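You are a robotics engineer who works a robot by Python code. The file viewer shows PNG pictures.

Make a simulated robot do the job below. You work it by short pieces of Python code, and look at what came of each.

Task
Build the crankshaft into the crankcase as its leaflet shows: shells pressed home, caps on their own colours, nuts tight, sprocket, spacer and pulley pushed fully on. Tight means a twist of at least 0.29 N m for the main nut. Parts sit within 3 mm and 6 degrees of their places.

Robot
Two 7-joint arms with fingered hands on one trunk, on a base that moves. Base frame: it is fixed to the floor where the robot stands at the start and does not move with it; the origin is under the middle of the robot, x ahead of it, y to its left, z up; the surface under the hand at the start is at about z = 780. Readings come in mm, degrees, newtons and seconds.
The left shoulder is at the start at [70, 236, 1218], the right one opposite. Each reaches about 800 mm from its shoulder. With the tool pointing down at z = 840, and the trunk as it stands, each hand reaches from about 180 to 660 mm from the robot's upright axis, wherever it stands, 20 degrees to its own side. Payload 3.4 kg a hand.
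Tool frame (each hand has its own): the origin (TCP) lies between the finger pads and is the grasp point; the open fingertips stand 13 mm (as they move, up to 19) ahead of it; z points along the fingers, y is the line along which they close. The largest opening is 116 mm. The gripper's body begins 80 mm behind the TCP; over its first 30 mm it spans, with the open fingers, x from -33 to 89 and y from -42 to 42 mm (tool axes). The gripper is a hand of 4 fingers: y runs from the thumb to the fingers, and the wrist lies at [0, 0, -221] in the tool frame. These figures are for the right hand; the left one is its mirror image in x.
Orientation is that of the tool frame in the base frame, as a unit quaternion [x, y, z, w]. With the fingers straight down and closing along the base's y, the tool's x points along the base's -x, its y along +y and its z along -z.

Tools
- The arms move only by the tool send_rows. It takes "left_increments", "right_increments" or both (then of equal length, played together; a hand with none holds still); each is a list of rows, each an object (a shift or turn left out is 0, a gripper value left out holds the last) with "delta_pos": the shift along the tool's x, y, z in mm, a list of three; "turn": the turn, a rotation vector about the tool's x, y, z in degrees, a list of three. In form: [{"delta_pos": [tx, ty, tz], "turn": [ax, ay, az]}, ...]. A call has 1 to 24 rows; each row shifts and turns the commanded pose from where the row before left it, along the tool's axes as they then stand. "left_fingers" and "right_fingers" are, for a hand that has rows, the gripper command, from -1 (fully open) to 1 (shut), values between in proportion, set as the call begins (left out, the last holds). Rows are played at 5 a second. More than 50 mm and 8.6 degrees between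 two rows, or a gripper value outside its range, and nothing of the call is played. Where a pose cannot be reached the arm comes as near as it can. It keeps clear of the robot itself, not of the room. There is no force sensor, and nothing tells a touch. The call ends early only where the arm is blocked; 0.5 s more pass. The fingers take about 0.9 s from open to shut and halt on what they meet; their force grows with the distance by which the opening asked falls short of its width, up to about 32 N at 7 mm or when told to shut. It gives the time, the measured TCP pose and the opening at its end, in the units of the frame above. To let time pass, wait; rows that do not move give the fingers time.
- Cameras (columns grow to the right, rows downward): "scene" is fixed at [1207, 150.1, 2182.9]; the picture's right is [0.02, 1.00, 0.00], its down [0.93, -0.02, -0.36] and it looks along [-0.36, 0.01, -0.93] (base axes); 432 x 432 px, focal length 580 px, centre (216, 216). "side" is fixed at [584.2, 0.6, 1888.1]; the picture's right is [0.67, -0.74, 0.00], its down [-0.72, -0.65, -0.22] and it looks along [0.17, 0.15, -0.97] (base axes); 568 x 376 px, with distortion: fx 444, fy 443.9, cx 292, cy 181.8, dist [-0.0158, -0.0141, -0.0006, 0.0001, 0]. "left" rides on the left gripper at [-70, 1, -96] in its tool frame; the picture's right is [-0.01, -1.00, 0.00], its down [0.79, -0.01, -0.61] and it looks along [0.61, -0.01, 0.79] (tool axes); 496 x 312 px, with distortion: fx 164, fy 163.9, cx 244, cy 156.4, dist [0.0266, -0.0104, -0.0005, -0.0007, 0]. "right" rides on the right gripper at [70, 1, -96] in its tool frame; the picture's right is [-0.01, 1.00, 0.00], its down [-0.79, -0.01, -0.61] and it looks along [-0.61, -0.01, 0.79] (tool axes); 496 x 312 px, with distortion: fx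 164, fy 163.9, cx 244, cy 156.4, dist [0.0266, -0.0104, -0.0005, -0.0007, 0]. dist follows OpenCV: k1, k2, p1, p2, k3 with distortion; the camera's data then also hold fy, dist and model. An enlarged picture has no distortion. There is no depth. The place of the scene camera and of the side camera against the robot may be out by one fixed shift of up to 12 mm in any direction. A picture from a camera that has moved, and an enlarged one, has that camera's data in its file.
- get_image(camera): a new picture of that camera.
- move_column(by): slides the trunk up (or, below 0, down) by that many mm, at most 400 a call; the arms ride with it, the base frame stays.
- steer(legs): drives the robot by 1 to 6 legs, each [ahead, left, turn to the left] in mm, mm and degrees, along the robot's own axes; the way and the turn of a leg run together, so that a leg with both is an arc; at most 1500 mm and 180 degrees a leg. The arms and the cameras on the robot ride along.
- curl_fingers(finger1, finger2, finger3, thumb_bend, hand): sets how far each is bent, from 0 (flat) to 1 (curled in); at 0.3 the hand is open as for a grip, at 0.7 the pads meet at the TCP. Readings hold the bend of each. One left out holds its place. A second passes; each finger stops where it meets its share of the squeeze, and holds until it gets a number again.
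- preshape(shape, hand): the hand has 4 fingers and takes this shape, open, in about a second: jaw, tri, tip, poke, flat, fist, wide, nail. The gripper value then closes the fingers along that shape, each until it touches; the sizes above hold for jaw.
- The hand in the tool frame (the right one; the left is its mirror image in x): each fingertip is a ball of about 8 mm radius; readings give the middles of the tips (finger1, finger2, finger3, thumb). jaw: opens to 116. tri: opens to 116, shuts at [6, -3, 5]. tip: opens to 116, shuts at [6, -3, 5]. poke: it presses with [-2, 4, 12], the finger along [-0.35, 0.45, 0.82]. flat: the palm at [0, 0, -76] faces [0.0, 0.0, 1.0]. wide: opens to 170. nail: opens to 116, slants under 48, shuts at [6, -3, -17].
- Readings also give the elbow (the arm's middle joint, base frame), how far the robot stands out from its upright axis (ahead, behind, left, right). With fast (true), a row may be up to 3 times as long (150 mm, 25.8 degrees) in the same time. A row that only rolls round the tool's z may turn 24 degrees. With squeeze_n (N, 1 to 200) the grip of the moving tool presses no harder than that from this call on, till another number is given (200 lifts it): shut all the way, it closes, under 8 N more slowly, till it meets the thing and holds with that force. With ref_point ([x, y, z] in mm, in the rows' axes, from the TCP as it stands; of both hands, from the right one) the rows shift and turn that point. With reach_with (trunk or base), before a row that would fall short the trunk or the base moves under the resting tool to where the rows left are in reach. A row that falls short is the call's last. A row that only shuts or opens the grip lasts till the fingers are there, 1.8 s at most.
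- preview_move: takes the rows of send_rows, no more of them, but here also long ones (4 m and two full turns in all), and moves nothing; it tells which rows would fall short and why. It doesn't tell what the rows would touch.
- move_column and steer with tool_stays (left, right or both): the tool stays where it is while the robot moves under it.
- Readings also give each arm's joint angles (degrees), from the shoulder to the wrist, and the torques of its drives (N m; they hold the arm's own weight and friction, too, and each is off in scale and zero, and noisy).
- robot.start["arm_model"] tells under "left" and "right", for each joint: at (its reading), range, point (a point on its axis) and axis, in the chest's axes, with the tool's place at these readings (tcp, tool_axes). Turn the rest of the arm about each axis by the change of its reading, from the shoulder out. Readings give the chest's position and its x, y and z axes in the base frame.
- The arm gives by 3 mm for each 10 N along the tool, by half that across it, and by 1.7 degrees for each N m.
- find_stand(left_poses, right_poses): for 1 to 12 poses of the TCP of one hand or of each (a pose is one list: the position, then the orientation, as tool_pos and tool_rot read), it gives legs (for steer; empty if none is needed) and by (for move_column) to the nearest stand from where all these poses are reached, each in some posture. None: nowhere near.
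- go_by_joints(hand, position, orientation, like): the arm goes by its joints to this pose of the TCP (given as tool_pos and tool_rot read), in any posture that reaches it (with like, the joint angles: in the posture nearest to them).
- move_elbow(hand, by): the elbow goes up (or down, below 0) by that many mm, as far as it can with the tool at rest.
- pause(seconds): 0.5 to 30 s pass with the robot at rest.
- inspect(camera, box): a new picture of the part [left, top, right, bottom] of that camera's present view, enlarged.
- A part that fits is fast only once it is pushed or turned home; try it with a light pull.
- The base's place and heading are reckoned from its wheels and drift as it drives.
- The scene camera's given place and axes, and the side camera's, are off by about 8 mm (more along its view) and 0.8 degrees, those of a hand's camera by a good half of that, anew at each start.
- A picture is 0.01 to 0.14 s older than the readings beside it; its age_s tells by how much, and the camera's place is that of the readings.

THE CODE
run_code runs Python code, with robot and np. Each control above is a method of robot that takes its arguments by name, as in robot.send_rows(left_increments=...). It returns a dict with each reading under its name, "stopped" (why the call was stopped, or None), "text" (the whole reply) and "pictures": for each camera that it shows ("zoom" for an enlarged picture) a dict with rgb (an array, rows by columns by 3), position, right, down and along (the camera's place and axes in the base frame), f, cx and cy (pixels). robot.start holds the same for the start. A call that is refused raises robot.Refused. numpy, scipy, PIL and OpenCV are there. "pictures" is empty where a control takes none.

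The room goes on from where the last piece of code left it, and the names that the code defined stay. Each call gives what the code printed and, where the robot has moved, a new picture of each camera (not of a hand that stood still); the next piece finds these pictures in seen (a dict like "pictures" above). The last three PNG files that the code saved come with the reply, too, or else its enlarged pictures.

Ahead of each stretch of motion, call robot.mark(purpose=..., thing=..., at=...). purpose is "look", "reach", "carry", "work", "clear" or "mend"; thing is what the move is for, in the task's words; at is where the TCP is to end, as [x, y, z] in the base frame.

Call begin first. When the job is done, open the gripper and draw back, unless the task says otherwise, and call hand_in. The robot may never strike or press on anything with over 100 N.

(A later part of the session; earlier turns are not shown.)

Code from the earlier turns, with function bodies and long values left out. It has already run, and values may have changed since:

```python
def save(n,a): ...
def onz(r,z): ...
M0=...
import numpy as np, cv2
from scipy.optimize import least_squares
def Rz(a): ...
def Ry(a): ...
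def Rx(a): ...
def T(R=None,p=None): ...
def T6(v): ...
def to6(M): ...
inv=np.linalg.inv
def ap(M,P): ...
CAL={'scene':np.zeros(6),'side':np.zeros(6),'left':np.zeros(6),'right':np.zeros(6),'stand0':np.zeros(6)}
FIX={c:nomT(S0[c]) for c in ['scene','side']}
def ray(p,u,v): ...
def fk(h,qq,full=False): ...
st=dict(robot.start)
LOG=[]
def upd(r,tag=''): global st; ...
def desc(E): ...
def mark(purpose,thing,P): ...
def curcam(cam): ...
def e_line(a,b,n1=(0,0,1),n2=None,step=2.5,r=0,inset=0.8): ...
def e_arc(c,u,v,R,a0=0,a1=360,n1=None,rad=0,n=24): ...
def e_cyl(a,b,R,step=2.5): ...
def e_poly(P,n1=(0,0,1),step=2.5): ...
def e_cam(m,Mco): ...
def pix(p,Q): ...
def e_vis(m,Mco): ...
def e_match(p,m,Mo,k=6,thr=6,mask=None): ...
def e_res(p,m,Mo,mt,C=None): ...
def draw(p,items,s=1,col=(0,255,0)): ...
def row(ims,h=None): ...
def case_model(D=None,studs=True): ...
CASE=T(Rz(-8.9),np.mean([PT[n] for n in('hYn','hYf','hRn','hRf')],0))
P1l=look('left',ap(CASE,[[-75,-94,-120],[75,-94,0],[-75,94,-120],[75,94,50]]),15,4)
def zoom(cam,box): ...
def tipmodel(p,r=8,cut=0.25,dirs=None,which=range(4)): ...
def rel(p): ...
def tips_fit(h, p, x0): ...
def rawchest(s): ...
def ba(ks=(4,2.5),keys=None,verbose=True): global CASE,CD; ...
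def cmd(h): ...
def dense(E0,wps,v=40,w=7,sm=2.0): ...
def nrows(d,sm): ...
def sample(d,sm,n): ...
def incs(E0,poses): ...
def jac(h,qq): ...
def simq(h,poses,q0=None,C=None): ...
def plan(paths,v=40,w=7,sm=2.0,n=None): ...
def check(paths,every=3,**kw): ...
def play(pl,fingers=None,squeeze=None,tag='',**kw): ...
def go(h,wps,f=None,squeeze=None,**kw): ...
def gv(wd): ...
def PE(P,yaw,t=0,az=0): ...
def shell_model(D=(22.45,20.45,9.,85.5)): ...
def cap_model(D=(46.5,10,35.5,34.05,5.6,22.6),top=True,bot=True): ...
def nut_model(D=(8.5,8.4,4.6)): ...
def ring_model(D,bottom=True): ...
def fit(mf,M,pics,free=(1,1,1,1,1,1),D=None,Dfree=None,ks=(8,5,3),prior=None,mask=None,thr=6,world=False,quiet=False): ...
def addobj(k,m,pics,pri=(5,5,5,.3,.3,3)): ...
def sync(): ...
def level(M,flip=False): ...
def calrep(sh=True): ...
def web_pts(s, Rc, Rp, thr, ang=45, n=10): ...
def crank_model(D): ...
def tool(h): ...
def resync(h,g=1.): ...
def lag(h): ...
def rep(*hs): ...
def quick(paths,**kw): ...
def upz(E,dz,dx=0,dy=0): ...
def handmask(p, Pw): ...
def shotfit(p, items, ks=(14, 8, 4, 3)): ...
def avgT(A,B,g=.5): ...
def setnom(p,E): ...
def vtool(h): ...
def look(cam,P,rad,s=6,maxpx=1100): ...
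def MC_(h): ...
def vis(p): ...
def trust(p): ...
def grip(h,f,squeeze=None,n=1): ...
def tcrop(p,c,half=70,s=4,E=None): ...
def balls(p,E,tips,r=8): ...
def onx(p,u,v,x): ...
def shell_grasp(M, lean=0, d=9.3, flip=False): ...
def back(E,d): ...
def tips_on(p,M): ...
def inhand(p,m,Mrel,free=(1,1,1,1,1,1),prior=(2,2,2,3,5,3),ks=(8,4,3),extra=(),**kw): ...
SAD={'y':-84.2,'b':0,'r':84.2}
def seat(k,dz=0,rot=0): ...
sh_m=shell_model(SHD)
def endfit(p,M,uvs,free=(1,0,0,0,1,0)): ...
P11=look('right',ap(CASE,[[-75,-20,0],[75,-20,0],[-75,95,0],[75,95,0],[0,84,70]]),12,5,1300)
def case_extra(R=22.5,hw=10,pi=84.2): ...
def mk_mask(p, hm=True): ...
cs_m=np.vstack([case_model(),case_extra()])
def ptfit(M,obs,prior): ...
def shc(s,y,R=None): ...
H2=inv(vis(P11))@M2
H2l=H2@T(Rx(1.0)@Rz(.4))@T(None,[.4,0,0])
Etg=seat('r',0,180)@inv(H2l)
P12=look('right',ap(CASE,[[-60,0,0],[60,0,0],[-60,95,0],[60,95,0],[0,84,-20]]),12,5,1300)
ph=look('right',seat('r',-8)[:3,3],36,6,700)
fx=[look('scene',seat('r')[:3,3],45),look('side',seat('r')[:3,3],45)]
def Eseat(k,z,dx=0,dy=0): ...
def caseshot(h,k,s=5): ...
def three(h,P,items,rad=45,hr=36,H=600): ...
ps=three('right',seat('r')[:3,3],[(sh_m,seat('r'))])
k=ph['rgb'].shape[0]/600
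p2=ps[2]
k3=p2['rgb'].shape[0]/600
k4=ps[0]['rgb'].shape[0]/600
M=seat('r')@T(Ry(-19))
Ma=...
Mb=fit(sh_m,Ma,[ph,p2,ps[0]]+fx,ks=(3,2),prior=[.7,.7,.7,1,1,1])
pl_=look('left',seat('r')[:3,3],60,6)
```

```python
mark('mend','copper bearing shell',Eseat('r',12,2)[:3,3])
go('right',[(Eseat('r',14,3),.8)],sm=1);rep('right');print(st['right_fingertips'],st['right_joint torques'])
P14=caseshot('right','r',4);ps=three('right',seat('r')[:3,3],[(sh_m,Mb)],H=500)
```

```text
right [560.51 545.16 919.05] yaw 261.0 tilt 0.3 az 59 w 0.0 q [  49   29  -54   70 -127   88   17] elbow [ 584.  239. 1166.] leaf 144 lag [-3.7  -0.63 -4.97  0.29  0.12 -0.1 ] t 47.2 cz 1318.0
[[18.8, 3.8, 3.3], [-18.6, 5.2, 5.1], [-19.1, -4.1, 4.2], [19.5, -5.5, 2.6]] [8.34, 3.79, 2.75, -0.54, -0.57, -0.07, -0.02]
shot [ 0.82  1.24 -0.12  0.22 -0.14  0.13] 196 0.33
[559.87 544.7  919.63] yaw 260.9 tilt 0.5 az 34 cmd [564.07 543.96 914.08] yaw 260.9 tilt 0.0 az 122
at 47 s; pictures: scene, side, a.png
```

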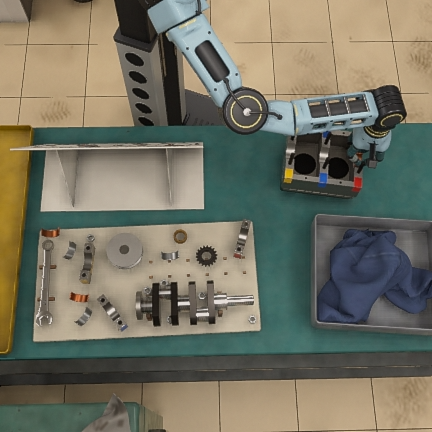

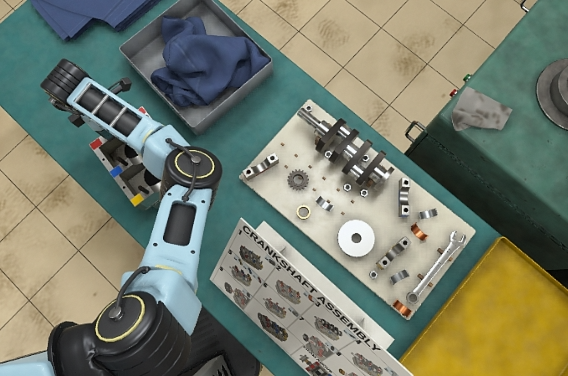

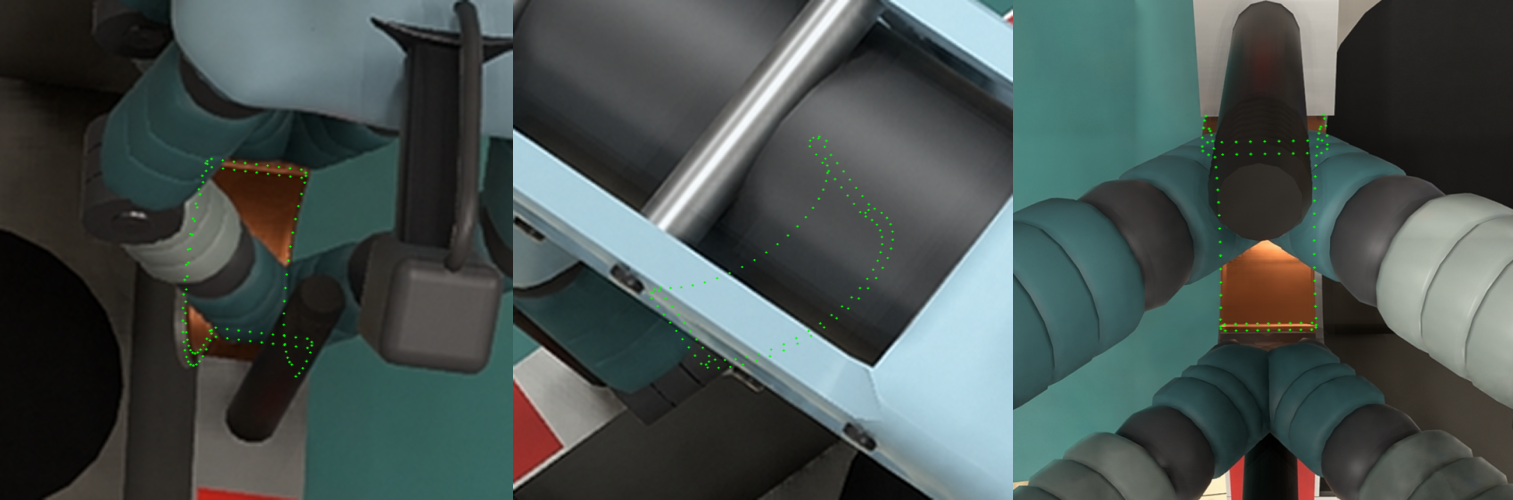

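```python
def gfeat(h,qq):
    E,p,a=fk(h,qq,True);W_=p[5];F=[]
    pts=[(p[1]*.5+p[3]*.5,3),(p[3],3),(p[3]*.5+W_*.5,5),(W_,5),(ap(E,[0,0,-110]),7)]
    for c,n in pts:
        F.append([np.cross(a[i],c-p[i])[2]*9.81e-3 if i<n else 0 for i in range(7)])
    return np.array(F).T
GM={}
def gfit(h,idx):
    S=[LOG[i][2] for i in idx];F=[gfeat(h,s[h+'_joint angles']) for s in S];Y=np.array([s[h+'_joint torques'] for s in S])
    def f(x): return np.r_[np.ravel([((1+x[5:12])*(A@x[:5])+x[12:19]-y)/TS for A,y in zip(F,Y)]),x[5:12]/.05,x[12:19]/TS,(x[:5]-.7)/1]
    s=least_squares(f,np.zeros(19));GM[h]=s.x;r=s.fun[:7*len(S)].reshape(-1,7)*TS;print(s.x,'\nrms',r.std(0));return r
TS=np.array([.5,.5,.4,.4,.06,.06,.05])
for i,l in enumerate(LOG): print(i,l[2]['clock'],np.array(l[2]['right_joint torques']),np.round(l[2]['right_joint angles']))
def force(h,s=None):
    s=s or st;x=GM[h];qq=s[h+'_joint angles'];tau=(np.array(s[h+'_joint torques'])-x[12:19])/(1+x[5:12])-gfeat(h,qq)@x[:5]
    E,p,a=fk(h,qq,True);J=np.r_[np.cross(a,E[:3,3]-p).T*1e-3,a.T]
    A=np.r_[J.T/TS[:,None],np.diag([.01,.01,.01,2,2,2])];w=np.linalg.lstsq(A,np.r_[tau/TS,np.zeros(6)],rcond=None)[0]
    return np.r_[E[:3,:3].T@w[:3],E[:3,:3].T@w[3:]]   # what the hand exerts, tool axes
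n=len(LOG);gfit('right',list(range(n-2)))
for l in LOG[-6:]: print(force('right',l[2]))
```

```text
0 1.8 [14.65  0.47  5.82  0.76  0.12  0.05  0.07] [  75.   31.  -57.   87. -106.  114.  138.]
1 7.2 [14.38 -0.4   5.16  0.97  0.03  0.    0.03] [  75.   31.  -57.   87. -106.  114.  138.]
2 12.4 [-1.26  5.56  5.86 -1.41  0.1   0.11  0.13] [ 66. 124. -97.  87. -74.  65.  19.]
3 14.7 [ 0.23  2.92  1.92 -3.3   0.04  0.01  0.13] [  74.   95. -148.   61.  -29.   34.   -6.]
4 15.9 [ 1.39  7.83 -0.16 -3.84  0.12 -0.05  0.08] [  56.   83. -147.   52.    3.   34.  -23.]
5 17.4 [ 1.68  7.5   0.16 -3.86  0.06  0.03  0.07] [  56.   83. -147.   53.    2.   34.  -23.]
6 18.3 [ 2.06  8.04  0.09 -3.69  0.04  0.02  0.04] [  56.   83. -147.   53.    2.   34.  -23.]
7 20.0 [-0.01  9.21  2.99 -3.17  0.09  0.09  0.07] [  51.  110. -113.   75.  -50.   40.    6.]
8 20.9 [-0.14  8.67  3.07 -3.05  0.03  0.01  0.09] [  51.  110. -113.   75.  -49.   40.    6.]
9 22.8 [ 0.18  8.27  2.3  -3.42  0.11 -0.02  0.12] [  54.  102. -120.   67.  -42.   38.    1.]
10 24.3 [ 0.15  5.81  2.63 -3.57  0.15  0.11  0.09] [  63.  104. -130.   63.  -25.   42.  -15.]
11 25.2 [-0.76  6.7   2.62 -3.47  0.12  0.09  0.08] [  63.  104. -130.   63.  -25.   42.  -15.]
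12 28.8 [ 0.83  7.28  0.43 -3.77  0.19  0.05  0.13] [  56.   87. -148.   52.   14.   41.  -35.]
13 30.2 [ 1.   10.26 -0.35 -3.82  0.2   0.01  0.07] [  42.   81. -140.   47.   25.   42.  -38.]
14 31.3 [ 1.23 10.62 -0.01 -3.89  0.15  0.12  0.05] [  42.   81. -140.   47.   25.   42.  -38.]
15 33.2 [ 0.68 10.33  0.98 -3.76  0.09  0.14  0.15] [  46.   93. -128.   57.    1.   40.  -28.]
16 38.7 [13.37  2.42  5.29  3.24  0.27 -0.02  0.03] [  50.   32.  -48.   72. -119.   93.   15.]
17 40.3 [12.44  2.56  4.45  2.43 -0.09 -0.14  0.01] [  47.   30.  -48.   63. -116.   85.    6.]
18 41.6 [14.    1.3   4.32  2.35  0.23  0.08  0.11] [  47.   30.  -48.   63. -116.   85.    6.]
19 43.0 [13.78  1.35  4.86  2.98 -0.03  0.12  0.09] [  49.   30.  -54.   72. -126.   89.   18.]
20 45.8 [ 6.86  0.09  1.48  0.43  0.5  -0.54  0.1 ] [  49.   29.  -55.   70. -127.   88.   18.]
21 47.2 [ 8.34  3.79  2.75 -0.54 -0.57 -0.07 -0.02] [  49.   29.  -54.   70. -127.   88.   17.]
[ 1.29  1.88 -0.19  1.35  0.49  0.02  0.01 -0.02  0.   -0.    0.    0.    0.38 -0.25  0.21 -0.44  0.08  0.03  0.08] 
rms [0.42 0.44 0.22 0.25 0.08 0.06 0.04]
[ 0.29  2.01 -0.8   0.43 -0.2  -0.05]
[ 1.51  0.04  1.96  0.19 -0.1  -0.07]
[-0.16 -1.71  0.39 -0.44 -0.01  0.03]
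[-0.48  0.52 -0.96  0.05  0.22  0.01]
[-1.88 -2.22 15.36 -0.09 -0.18  0.02]
[ 4.39 -1.   12.04  0.05 -0.4  -0.09]
at 47 s; pictures: none, as the robot has not moved
```

```python
go('right',[(Eseat('r',14,6.5),.8)],sm=1);rep('right');print(st['right_fingertips'],force('right'))
P14=caseshot('right','r',4);ps=three('right',seat('r')[:3,3],[(sh_m,Mb)],H=500)
```

```text
right [563.1  544.51 919.49] yaw 261.0 tilt 0.4 az 54 w 0.0 q [  49   30  -54   70 -127   88   17] elbow [ 585.  239. 1165.] leaf 144 lag [-4.54 -0.39 -5.41  0.35  0.18 -0.1 ] t 48.7 cz 1318.1
[[18.8, 3.8, 3.3], [-18.6, 5.2, 5.1], [-19.1, -4.1, 4.2], [19.5, -5.5, 2.6]] [ 3.69 -0.89 12.95 -0.14 -0.19 -0.04]
shot [-0.02  0.81  0.79  0.13  0.27 -0.4 ] 182 0.32
[562.13 544.16 919.19] yaw 261.5 tilt 0.5 az 41 cmd [567.52 543.41 914.08] yaw 260.9 tilt 0.0 az 122
at 49 s; pictures: scene, right, side, a.png
```

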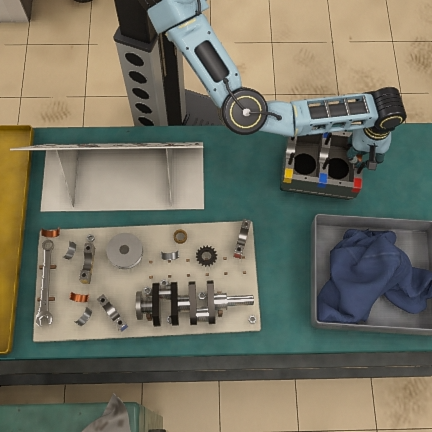

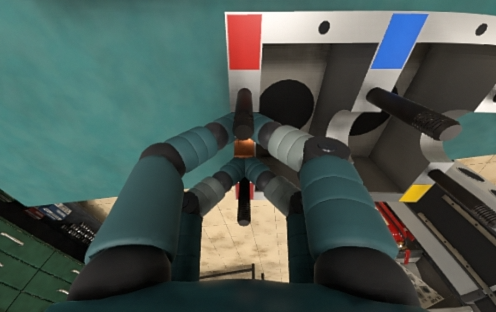

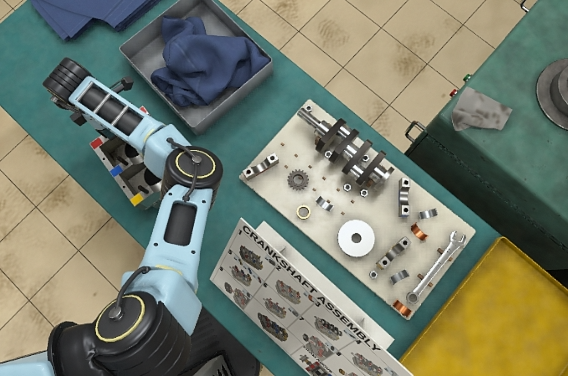

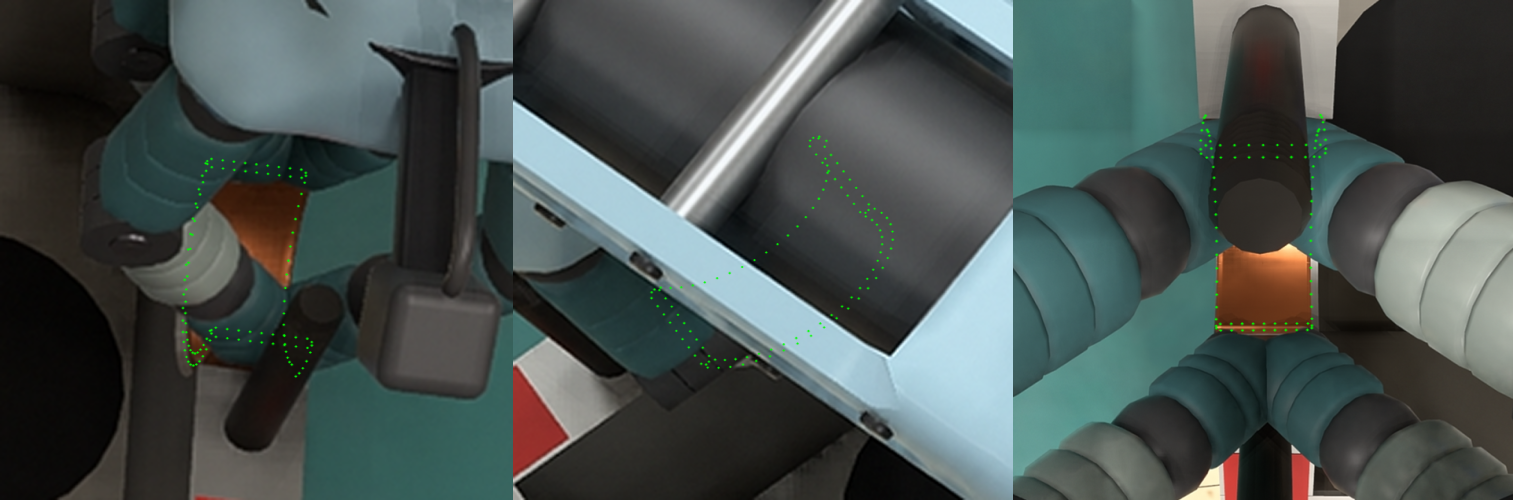

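```python
def Eball(k,x,z,th,lane=19,dy=0,tz=4.5): return CASE@T(Ry(th),[x,SAD[k]+dy,z])@T(Rx(180))@T(None,[-lane,0,-tz])
go('right',[(Eseat('r',22,1),3),(Eball('r',14,20,14),4,5),(Eball('r',12.3,16.5,22),3,4)],sm=1);rep('right');print(st['right_fingertips'],force('right'))
P15=caseshot('right','r',4);print(ap(inv(seat('r'))@vis(P15),st['right_fingertips']))
ps=three('right',seat('r')[:3,3],[(sh_m,Mb)],H=500)
```

```text
right [558.74 544.38 926.13] yaw 261.1 tilt 22.0 az 171 w 0.0 q [  47   31  -44   61 -108   86    2] elbow [ 588.  228. 1166.] leaf 139 lag [ 1.86  0.42  1.13  0.03 -0.01 -0.14] t 51.2 cz 1317.7
[[19.3, 4.9, 3.7], [-18.6, 5.2, 5.1], [-19.1, -4.1, 4.2], [18.4, -3.6, 3.3]] [-0.98  1.83 -0.3   0.27 -0.13 -0.02]
shot [-0.81  1.77  1.86  0.06  0.5  -0.32] 217 0.35
[556.31 544.63 926.61] yaw 261.7 tilt 22.0 az 171 cmd [557.52 545.   927.87] yaw 260.9 tilt 22.0 az 171
[[ 11.81  -5.23  15.87]
 [-23.86  -5.99  28.74]
 [-24.1    3.3   29.78]
 [ 11.02   3.26  16.59]]
at 51 s; pictures: scene, right, side, a.png
```

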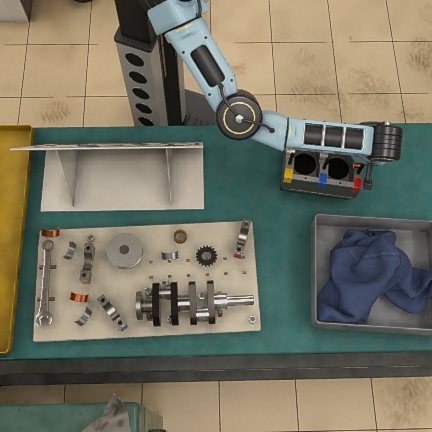

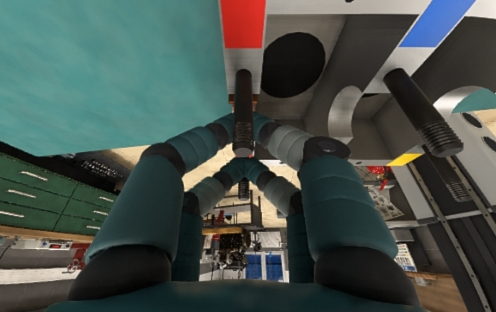

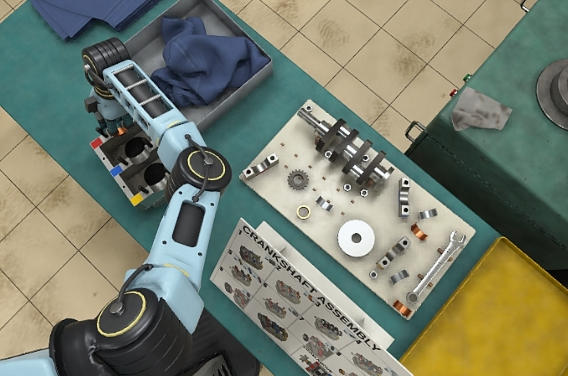

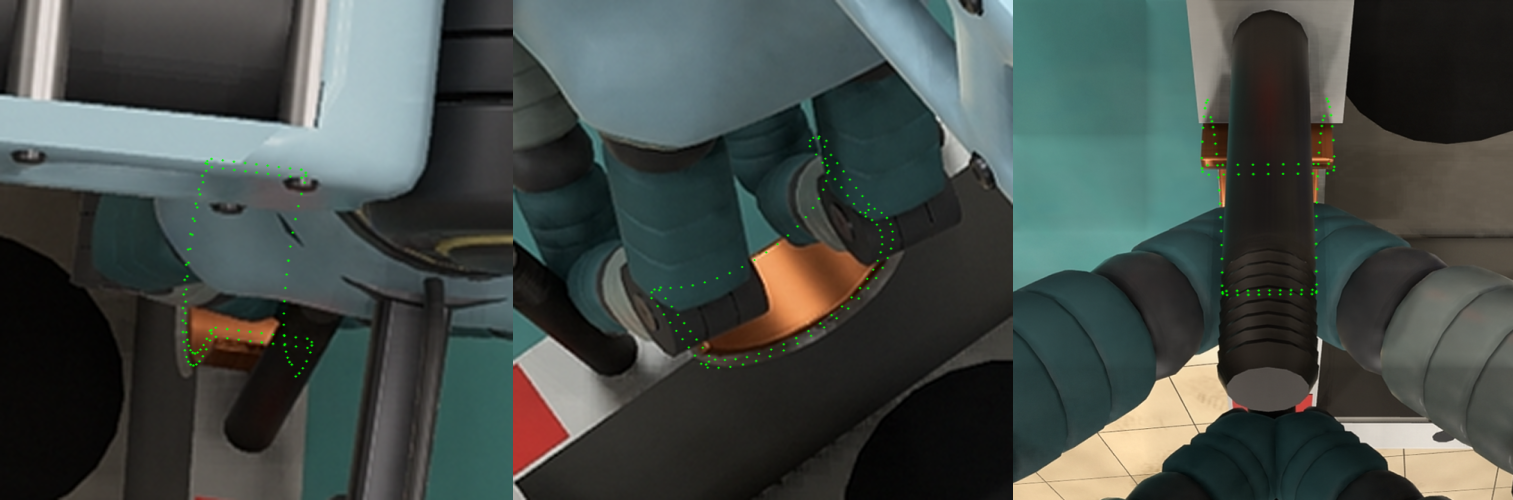

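```python
def refit_case(extra=(),ks=(10,6,4,3),show=True,free=(1,1,0,0,0,1),mask=handmask):
    global CASE
    pts=ap(CASE,[[-75,-94,0],[75,-94,0],[-75,94,0],[75,94,0],[0,84,50],[0,-84,50]]);fx=[look(c,pts,12) for c in('scene','side')]
    M=fit(cs_m,CASE,fx+list(extra),free,ks=ks,mask=mask);CASE=M;print('case',to6(CASE))
    if show: save('b.png',row([draw(p,[(cs_m,CASE)]) for p in fx],600))
    return fx
CASE0=CASE.copy()
_ba=ba
def ba(*a,**k):
    global CASE
    d=inv(T6(CAL['case']))@CASE;_ba(*a,**k);CASE=T6(CAL['case'])@d
fx=refit_case()
CAL[P15['shot']]=np.zeros(6);shotfit(P15,[(cs_m,CASE)]);print(desc(vis(P15)),'cmd',desc(cmd('right')));print(ap(inv(seat('r'))@vis(P15),st['right_fingertips']))
```

```text
fit [ 0.6   0.92 -0.63] sd [0.03 0.03 0.02] n [230, 270] med [0.22, 0.13]
case [548.59 462.09 900.08   0.     0.    -9.68]
shot [-0.74  1.01  0.56  0.06 -0.04 -0.  ] 217 0.34
[557.96 545.35 926.61] yaw 261.1 tilt 22.0 az 171 cmd [557.52 545.   927.87] yaw 260.9 tilt 22.0 az 171
[[ 11.81  -5.22  15.87]
 [-23.86  -5.99  28.74]
 [-24.1    3.31  29.78]
 [ 11.02   3.27  16.6 ]]
at 51 s; pictures: b.png
```

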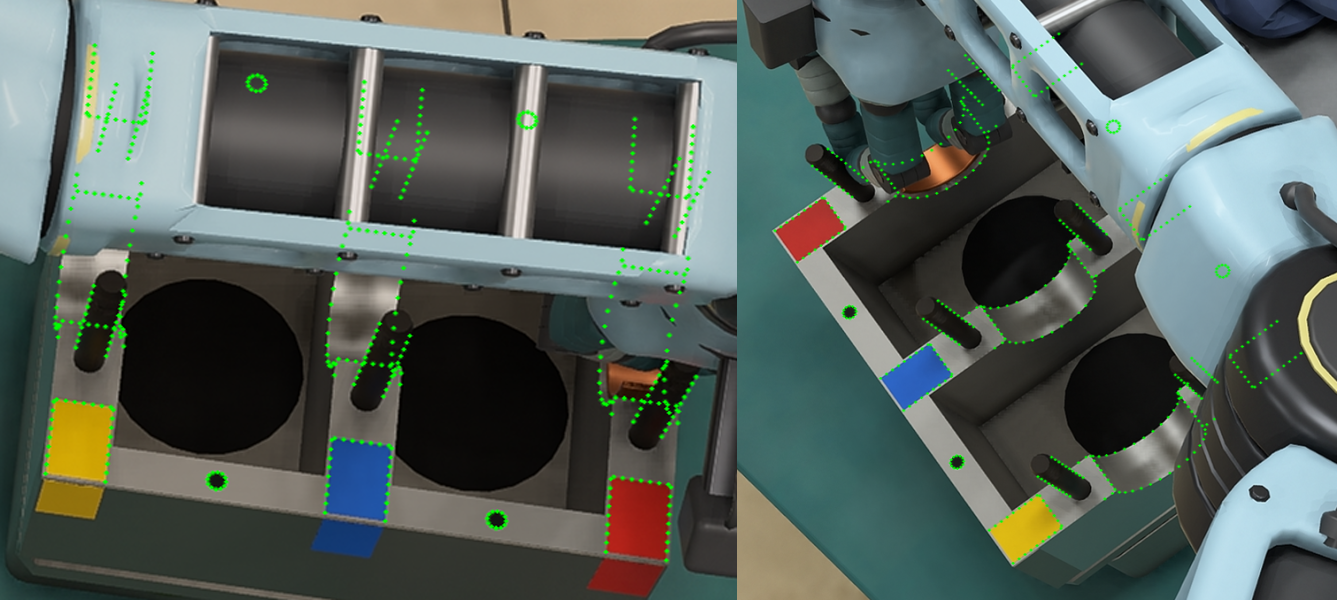

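```python
trust(P15)
go('right',[(Eball('r',13.7,12.5,22,dy=.7,tz=3.5),3),(Eball('r',14.4,8,22,dy=.7,tz=3.5),1.2)],sm=1);rep('right');print(force('right'))
fx=refit_case(show=False,ks=(5,3));P16=caseshot('right','r',4);print(ap(inv(seat('r'))@vis(P16),st['right_fingertips']))
Mb_=inv(CASE0)@Mb
ps=three('right',seat('r')[:3,3],[(sh_m,CASE@Mb_)],H=500)
```

```text
right [559.61 545.48 919.12] yaw 260.2 tilt 22.0 az 170 w 0.0 q [  47   30  -45   59 -109   85    2] elbow [ 585.  230. 1163.] leaf 138 lag [-1.42  0.84 -0.16  0.03 -0.02  0.13] t 53.3 cz 1317.7
[-0.13 -1.14  0.73 -0.25  0.02  0.03]
  fit [-0.01 -0.02  0.01] sd [0.03 0.03 0.02] n [257, 267] med [0.25, 0.13]
case [548.58 462.07 900.08   0.     0.    -9.67]
shot [-0.78  0.7   0.29  0.07  0.02 -0.  ] 228 0.36
[559.22 546.31 919.46] yaw 260.2 tilt 22.0 az 170 cmd [560.99 546.1  918.45] yaw 260.3 tilt 22.0 az 170
[[ 12.85  -4.31   8.73]
 [-22.83  -4.53  21.6 ]
 [-22.43   5.07  23.06]
 [ 13.18   4.79   9.25]]
at 53 s; pictures: scene, right, side, a.png
```

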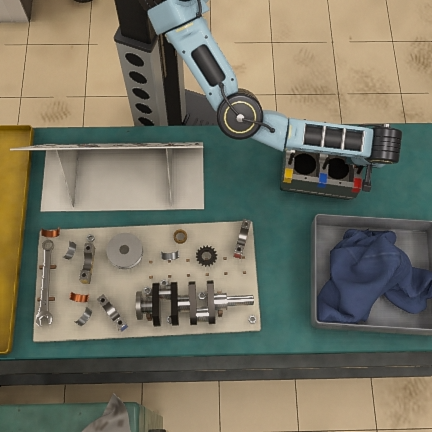

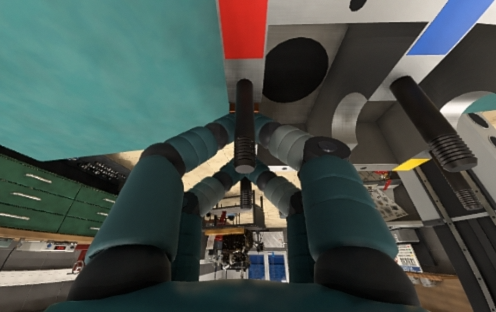

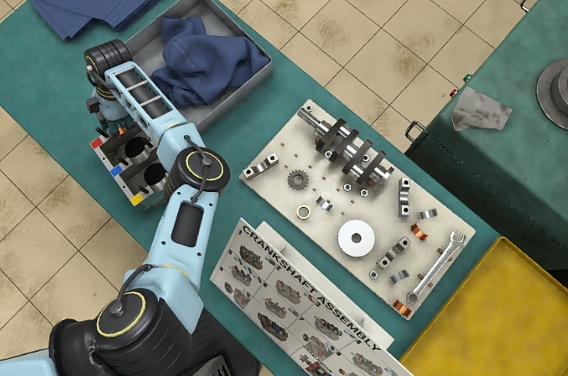

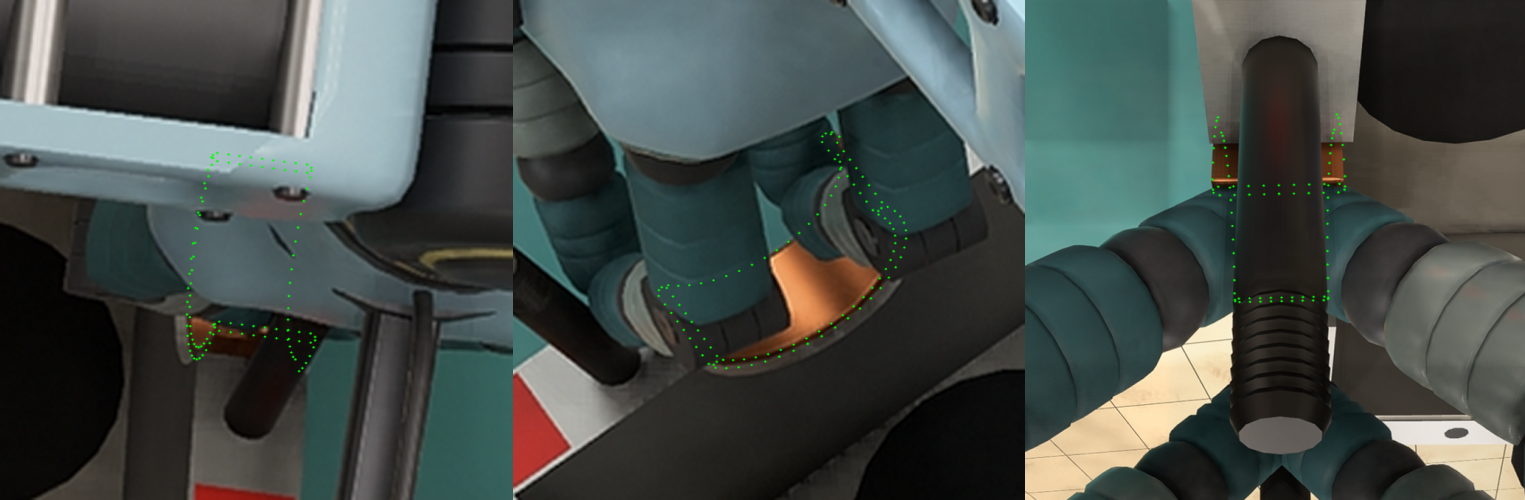

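```python
go('right',[(Eball('r',17.2,4.5,22,dy=.5,tz=3.5),1.)],sm=1);rep('right');print(force('right'))
fx=refit_case(show=False,ks=(5,3));P16=caseshot('right','r',4);print(ap(inv(seat('r'))@vis(P16),st['right_fingertips']))
ps=three('right',seat('r')[:3,3],[(sh_m,CASE@Mb_)],H=500)
```

```text
right [562.52 545.35 916.23] yaw 260.2 tilt 22.0 az 170 w 0.0 q [  47   30  -45   58 -108   85    1] elbow [ 583.  232. 1165.] leaf 140 lag [-1.54  0.27 -0.76  0.03 -0.02  0.17] t 55.2 cz 1318.5
[ 2.12 -0.83 -0.31 -0.14 -0.08  0.  ]
  fit [ 0.1   0.15 -0.36] sd [0.03 0.03 0.02] n [229, 276] med [0.27, 0.13]
case [548.7  462.2  900.08   0.     0.   -10.03]
shot [-0.16  0.46  0.14  0.07 -0.02 -0.03] 234 0.34
[562.28 545.59 916.44] yaw 260.2 tilt 21.9 az 170 cmd [563.69 545.42 914.95] yaw 260.3 tilt 22.0 az 170
[[ 15.08  -4.47   4.43]
 [-20.29  -4.99  18.58]
 [-19.95   4.61  20.04]
 [ 14.31   5.13   5.81]]
at 55 s; pictures: scene, right, side, a.png
```

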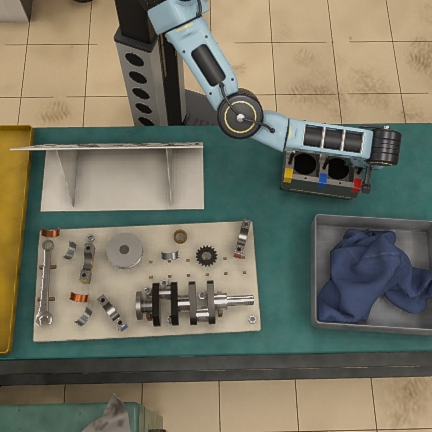

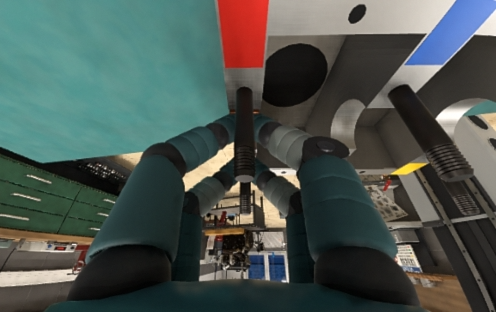

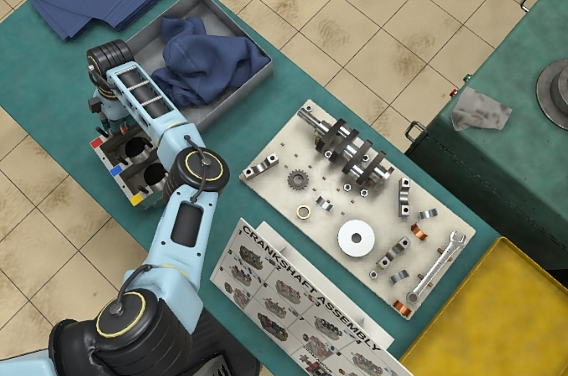

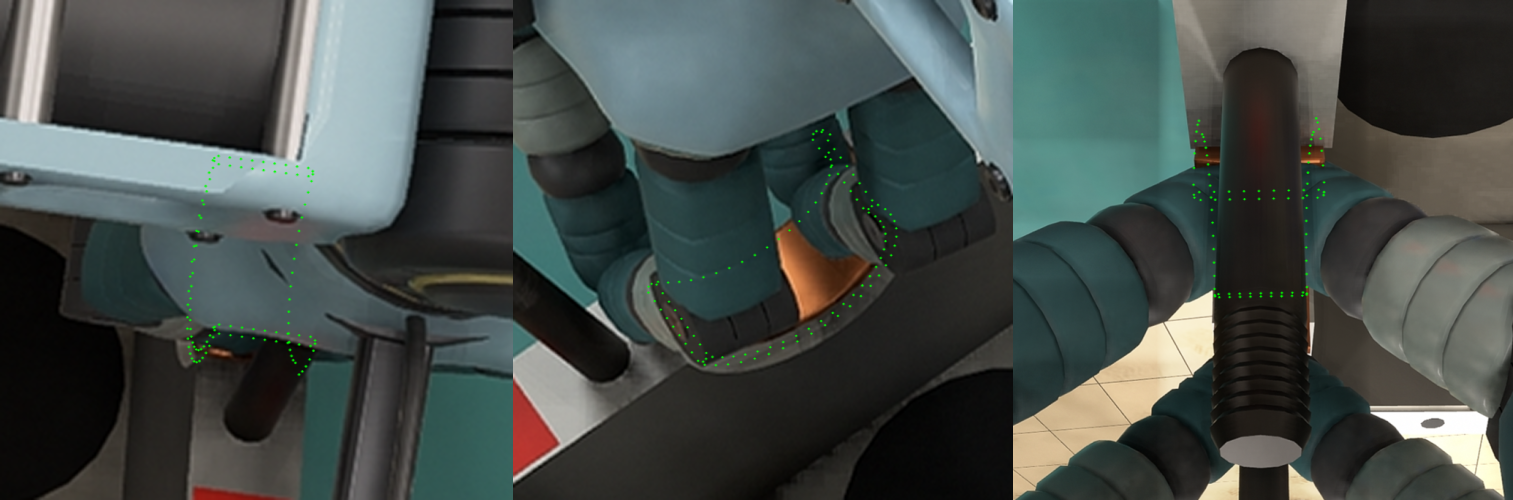

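```python
go('right',[(Eball('r',13,9,22,tz=3.5),3),(Eball('r',15,22,12,tz=3.5),6,5),(Eseat('r',30),5,5)],sm=1);rep('right')
fx=refit_case(show=False,ks=(5,3));P17=caseshot('right','r',4)
ps=three('right',seat('r')[:3,3],[(sh_m,seat('r'))],H=600)
```

```text
right [562.73 544.85 930.36] yaw 259.8 tilt 0.3 az -158 w 0.0 q [  49   30  -53   72 -127   90   18] elbow [ 584.  241. 1172.] leaf 151 lag [-0.58  0.38 -0.28 -0.13 -0.21  0.21] t 57.6 cz 1318.3
  fit [-0.03  0.06 -0.2 ] sd [0.04 0.03 0.02] n [300, 210] med [0.21, 0.14]
case [548.69 462.27 900.08   0.     0.   -10.23]
shot [-0.17  1.15  0.11  0.06  0.04 -0.04] 184 0.35
[561.87 545.11 930.91] yaw 259.8 tilt 0.2 az -149 cmd [563.36 545.12 930.08] yaw 260.0 tilt 0.0 az 122
at 58 s; pictures: scene, right, side, a.png
```

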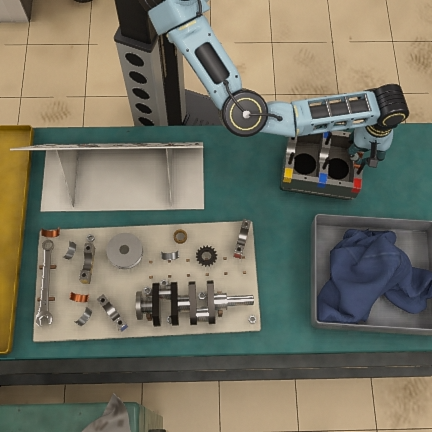

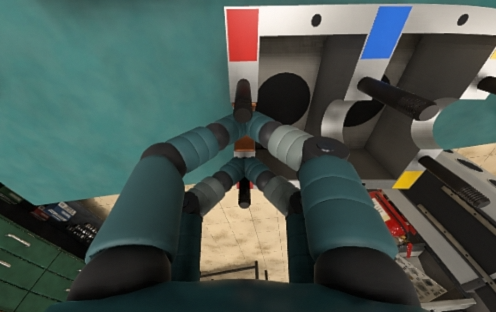

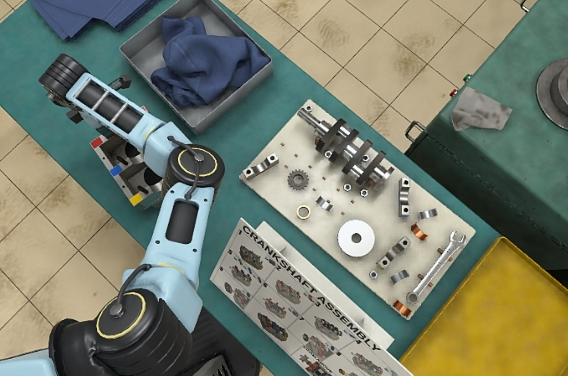

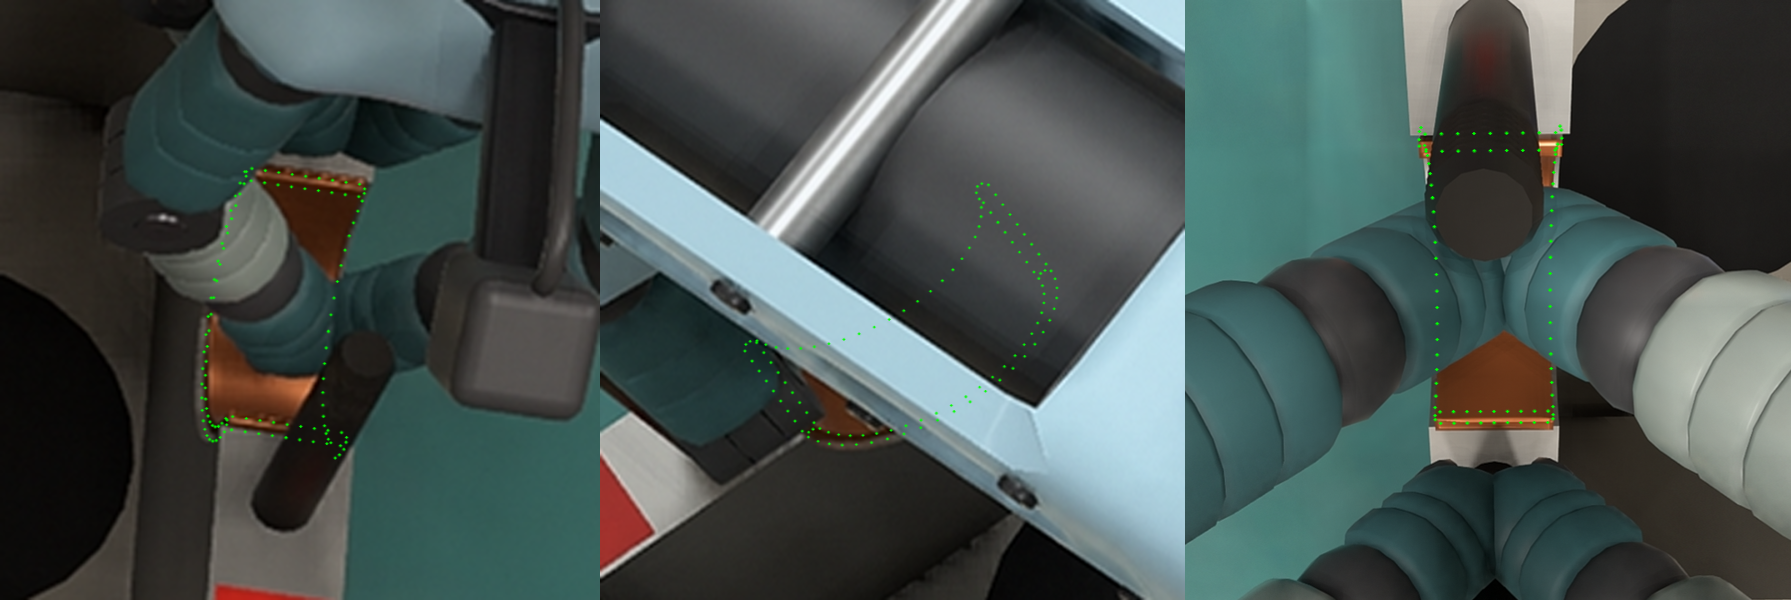

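```python
C00=T6(CAL['case'])
for k,u,v in[('sc_case',46,455),('sc_case',62,472),('sc_case',466,522),('sd_case',1308-636,505),('sd_case',1104-636,666),('sd_case',1200-636,598)]:
    print(k,ap(inv(C00),onz(ray(M0[k],u,v),780)))
k=P1l['rgb'].shape[0]/720
for u,v in[(1079,578),(1135,598),(1200,185)]: print(ap(inv(C00),onz(ray(P1l,(u-900)*k,v*k),780)))
p2=ps[2];k3=p2['rgb'].shape[0]/600;k4=ps[0]['rgb'].shape[0]/600
Ma=ptfit(seat('r'),[(p2,shc(1,1),237*k3,149*k3),(p2,shc(1,-1),376*k3,148*k3),(p2,shc(-1,1),251*k3,424*k3),(p2,shc(-1,-1),368*k3,423*k3),(ps[0],shc(-1,-1),253*k4,174*k4),(ps[0],shc(-1,1),369*k4,187*k4),(ps[0],shc(1,-1),222*k4,417*k4)],[3,3,3,1,20,5])
print(ap(inv(seat('r'))@Ma,[shc(1,0),shc(-1,0)]))
```

```text
sc_case [  48.27  -93.2  -120.08]
sc_case [  55.4   -85.45 -120.08]
sc_case [  54.13   92.11 -120.08]
sd_case [  54.66  -90.37 -120.08]
sd_case [ -52.43  -92.97 -120.08]
sd_case [  -4.34  -94.47 -120.08]
[ -54.29  -88.85 -120.08]
[ -31.41 -100.57 -120.08]
[ -60.85   26.28 -120.08]
  ptfit [-1.   -0.09 -0.08  0.31  1.01 -0.27] res [-1.09 -0.27  1.17 -0.41 -1.19 -0.42 -0.56 -0.24 -2.64 -3.04 -1.79 -1.4   0.75 -0.35]
[[ 20.31  -0.19  -1.39]
 [-22.34   0.01  -0.63]]
at 58 s; pictures: none, as the robot has not moved
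```

```python
trust(P17)
mark('work','copper bearing shell',Eball('r',0,-11,0)[:3,3])
r=upd(robot.curl_fingers(finger2=.48,finger3=.48,hand='right'));print(st['right_fingertips'],st['right_bend'])
go('right',[(Eball('r',3,16,0,tz=3.5),8),(Eball('r',0,0,0,tz=3.5),8),(Eball('r',0,-9,0,tz=3.5),3),(Eball('r',0,-14,0,tz=3.5),1.5)],sm=1);rep('right');print(force('right'))
fx=refit_case(show=False,ks=(5,3));P18=caseshot('right','r',4);print(ap(inv(seat('r'))@vis(P18),st['right_fingertips']))
ps=three('right',seat('r')[:3,3],[(sh_m,seat('r'))],H=600)
```

```text
[[19.5, 4.8, 5.0], [-18.5, 38.2, 4.7], [-18.8, -38.3, 5.1], [18.2, -4.1, 3.0]] [0.71, 0.5, 0.49, 0.71]
right [544.62 546.95 893.57] yaw 259.8 tilt 0.3 az 8 w 0.0 q [  48   26  -56   67 -129   85   19] elbow [ 570.  246. 1157.] leaf 143 lag [-0.03  1.59 -3.98  0.1   0.31  0.02] t 61.6 cz 1317.2
[ 0.25 -2.95  7.97 -0.1  -0.03 -0.06]
  fit [0.04 0.15 0.  ] sd [0.03 0.03 0.02] n [307, 201] med [0.22, 0.13]
case [548.76 462.41 900.08   0.     0.   -10.22]
shot [-0.73  0.74  0.42  0.22 -0.04 -0.07] 223 0.23
[544.3  547.84 893.44] yaw 259.8 tilt 0.6 az 8 cmd [544.94 548.5  889.59] yaw 259.8 tilt 0.0 az 122
[[ -0.01  -5.7  -11.48]
 [-38.7  -40.5  -12.35]
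 [-38.9   38.7  -12.11]
 [ -1.32   3.19  -9.47]]
at 62 s; pictures: scene, right, side, a.png
```

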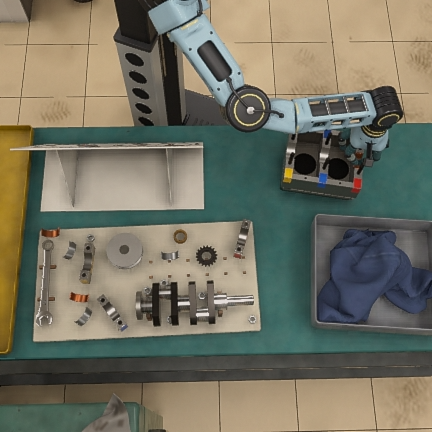

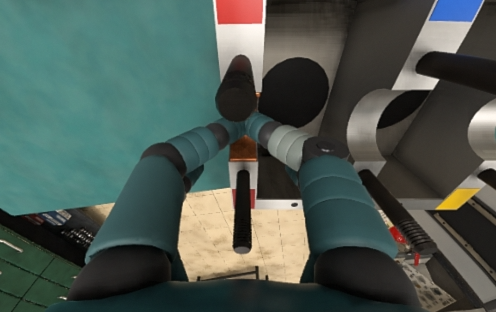

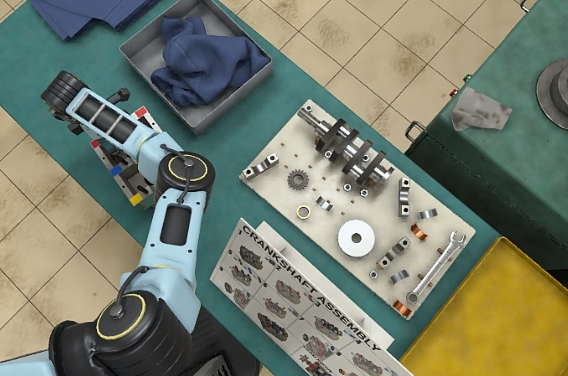

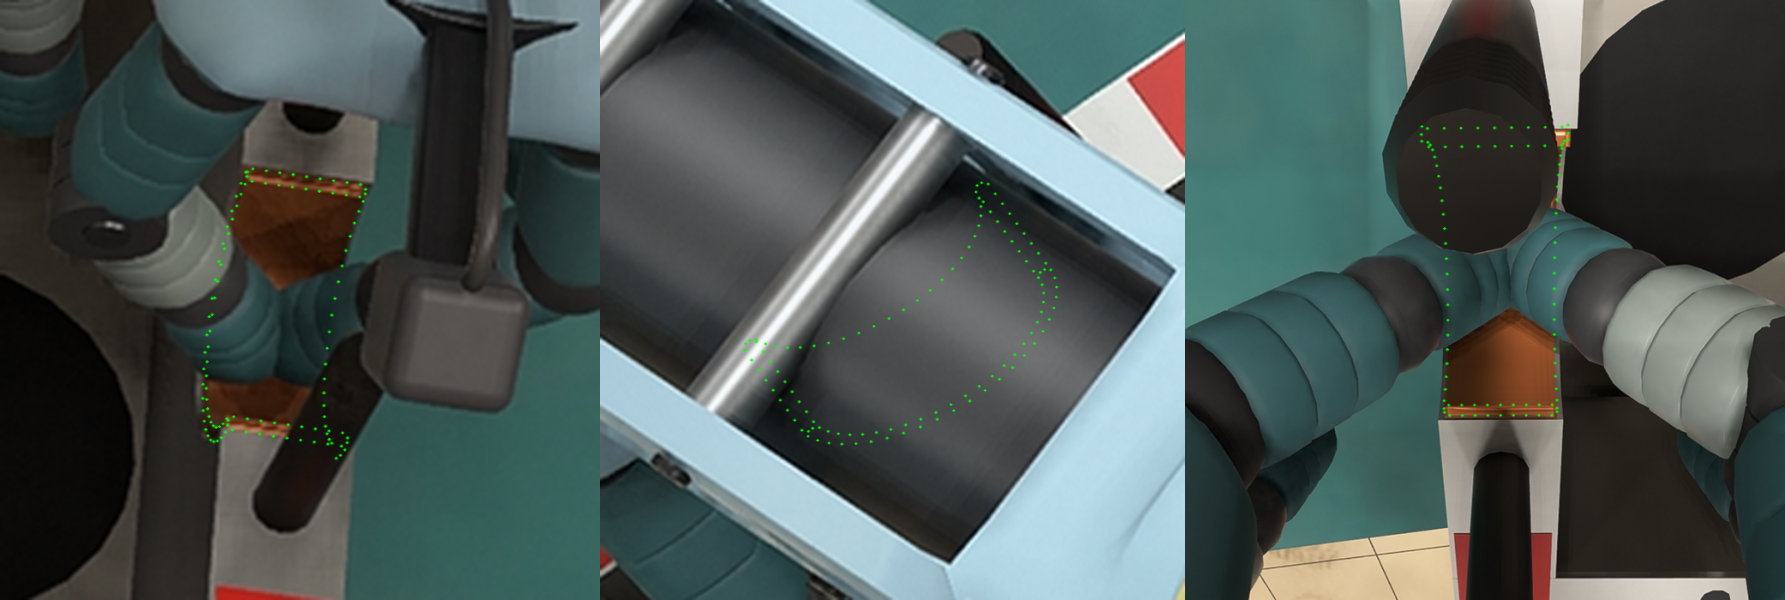

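```python
go('right',[(upz(cmd('right'),-4.5),1.5)],sm=1);print(force('right'),lag('right'))
pA=look('scene',seat('r')[:3,3],40)
mark('clear','copper bearing shell',Eball('r',0,70,0)[:3,3])
go('right',[(upz(cmd('right'),12),5),(Eball('r',0,72,0),20)],sm=1);rep('right')
fx=refit_case(show=False,ks=(5,3));P19=caseshot('right','r',4)
pB=look('scene',seat('r')[:3,3],40);pC=look('right',seat('r')[:3,3],34,6,700)
save('a.png',row([draw(p,[(sh_m,seat('r'))],3 if p['cam'] in FIX else 2) for p in(pA,pB,pC)],560))
```

```text
[-1.42 -4.7  20.07  0.18 -0.17 -0.12] [-0.25  2.71 -8.32  0.16  0.79  0.12]
right [544.59 547.31 977.9 ] yaw 259.7 tilt 0.2 az 39 w 0.0 q [  52   31  -53   78 -125   96   24] elbow [ 590.  244. 1182.] leaf 160 lag [-0.17  1.38 -1.32  0.16  0.14  0.04] t 64.9 cz 1318.2
  fit [-0.04 -0.03 -0.  ] sd [0.03 0.03 0.02] n [357, 204] med [0.22, 0.11]
case [548.71 462.39 900.08   0.     0.   -10.22]
shot [-0.19  1.44  1.09 -0.03 -0.06 -0.1 ] 189 0.19
[542.84 547.98 977.94] yaw 259.8 tilt 0.3 az 57 cmd [545.   548.65 976.59] yaw 259.8 tilt 0.0 az 122
at 65 s; pictures: scene, right, side, a.png
```

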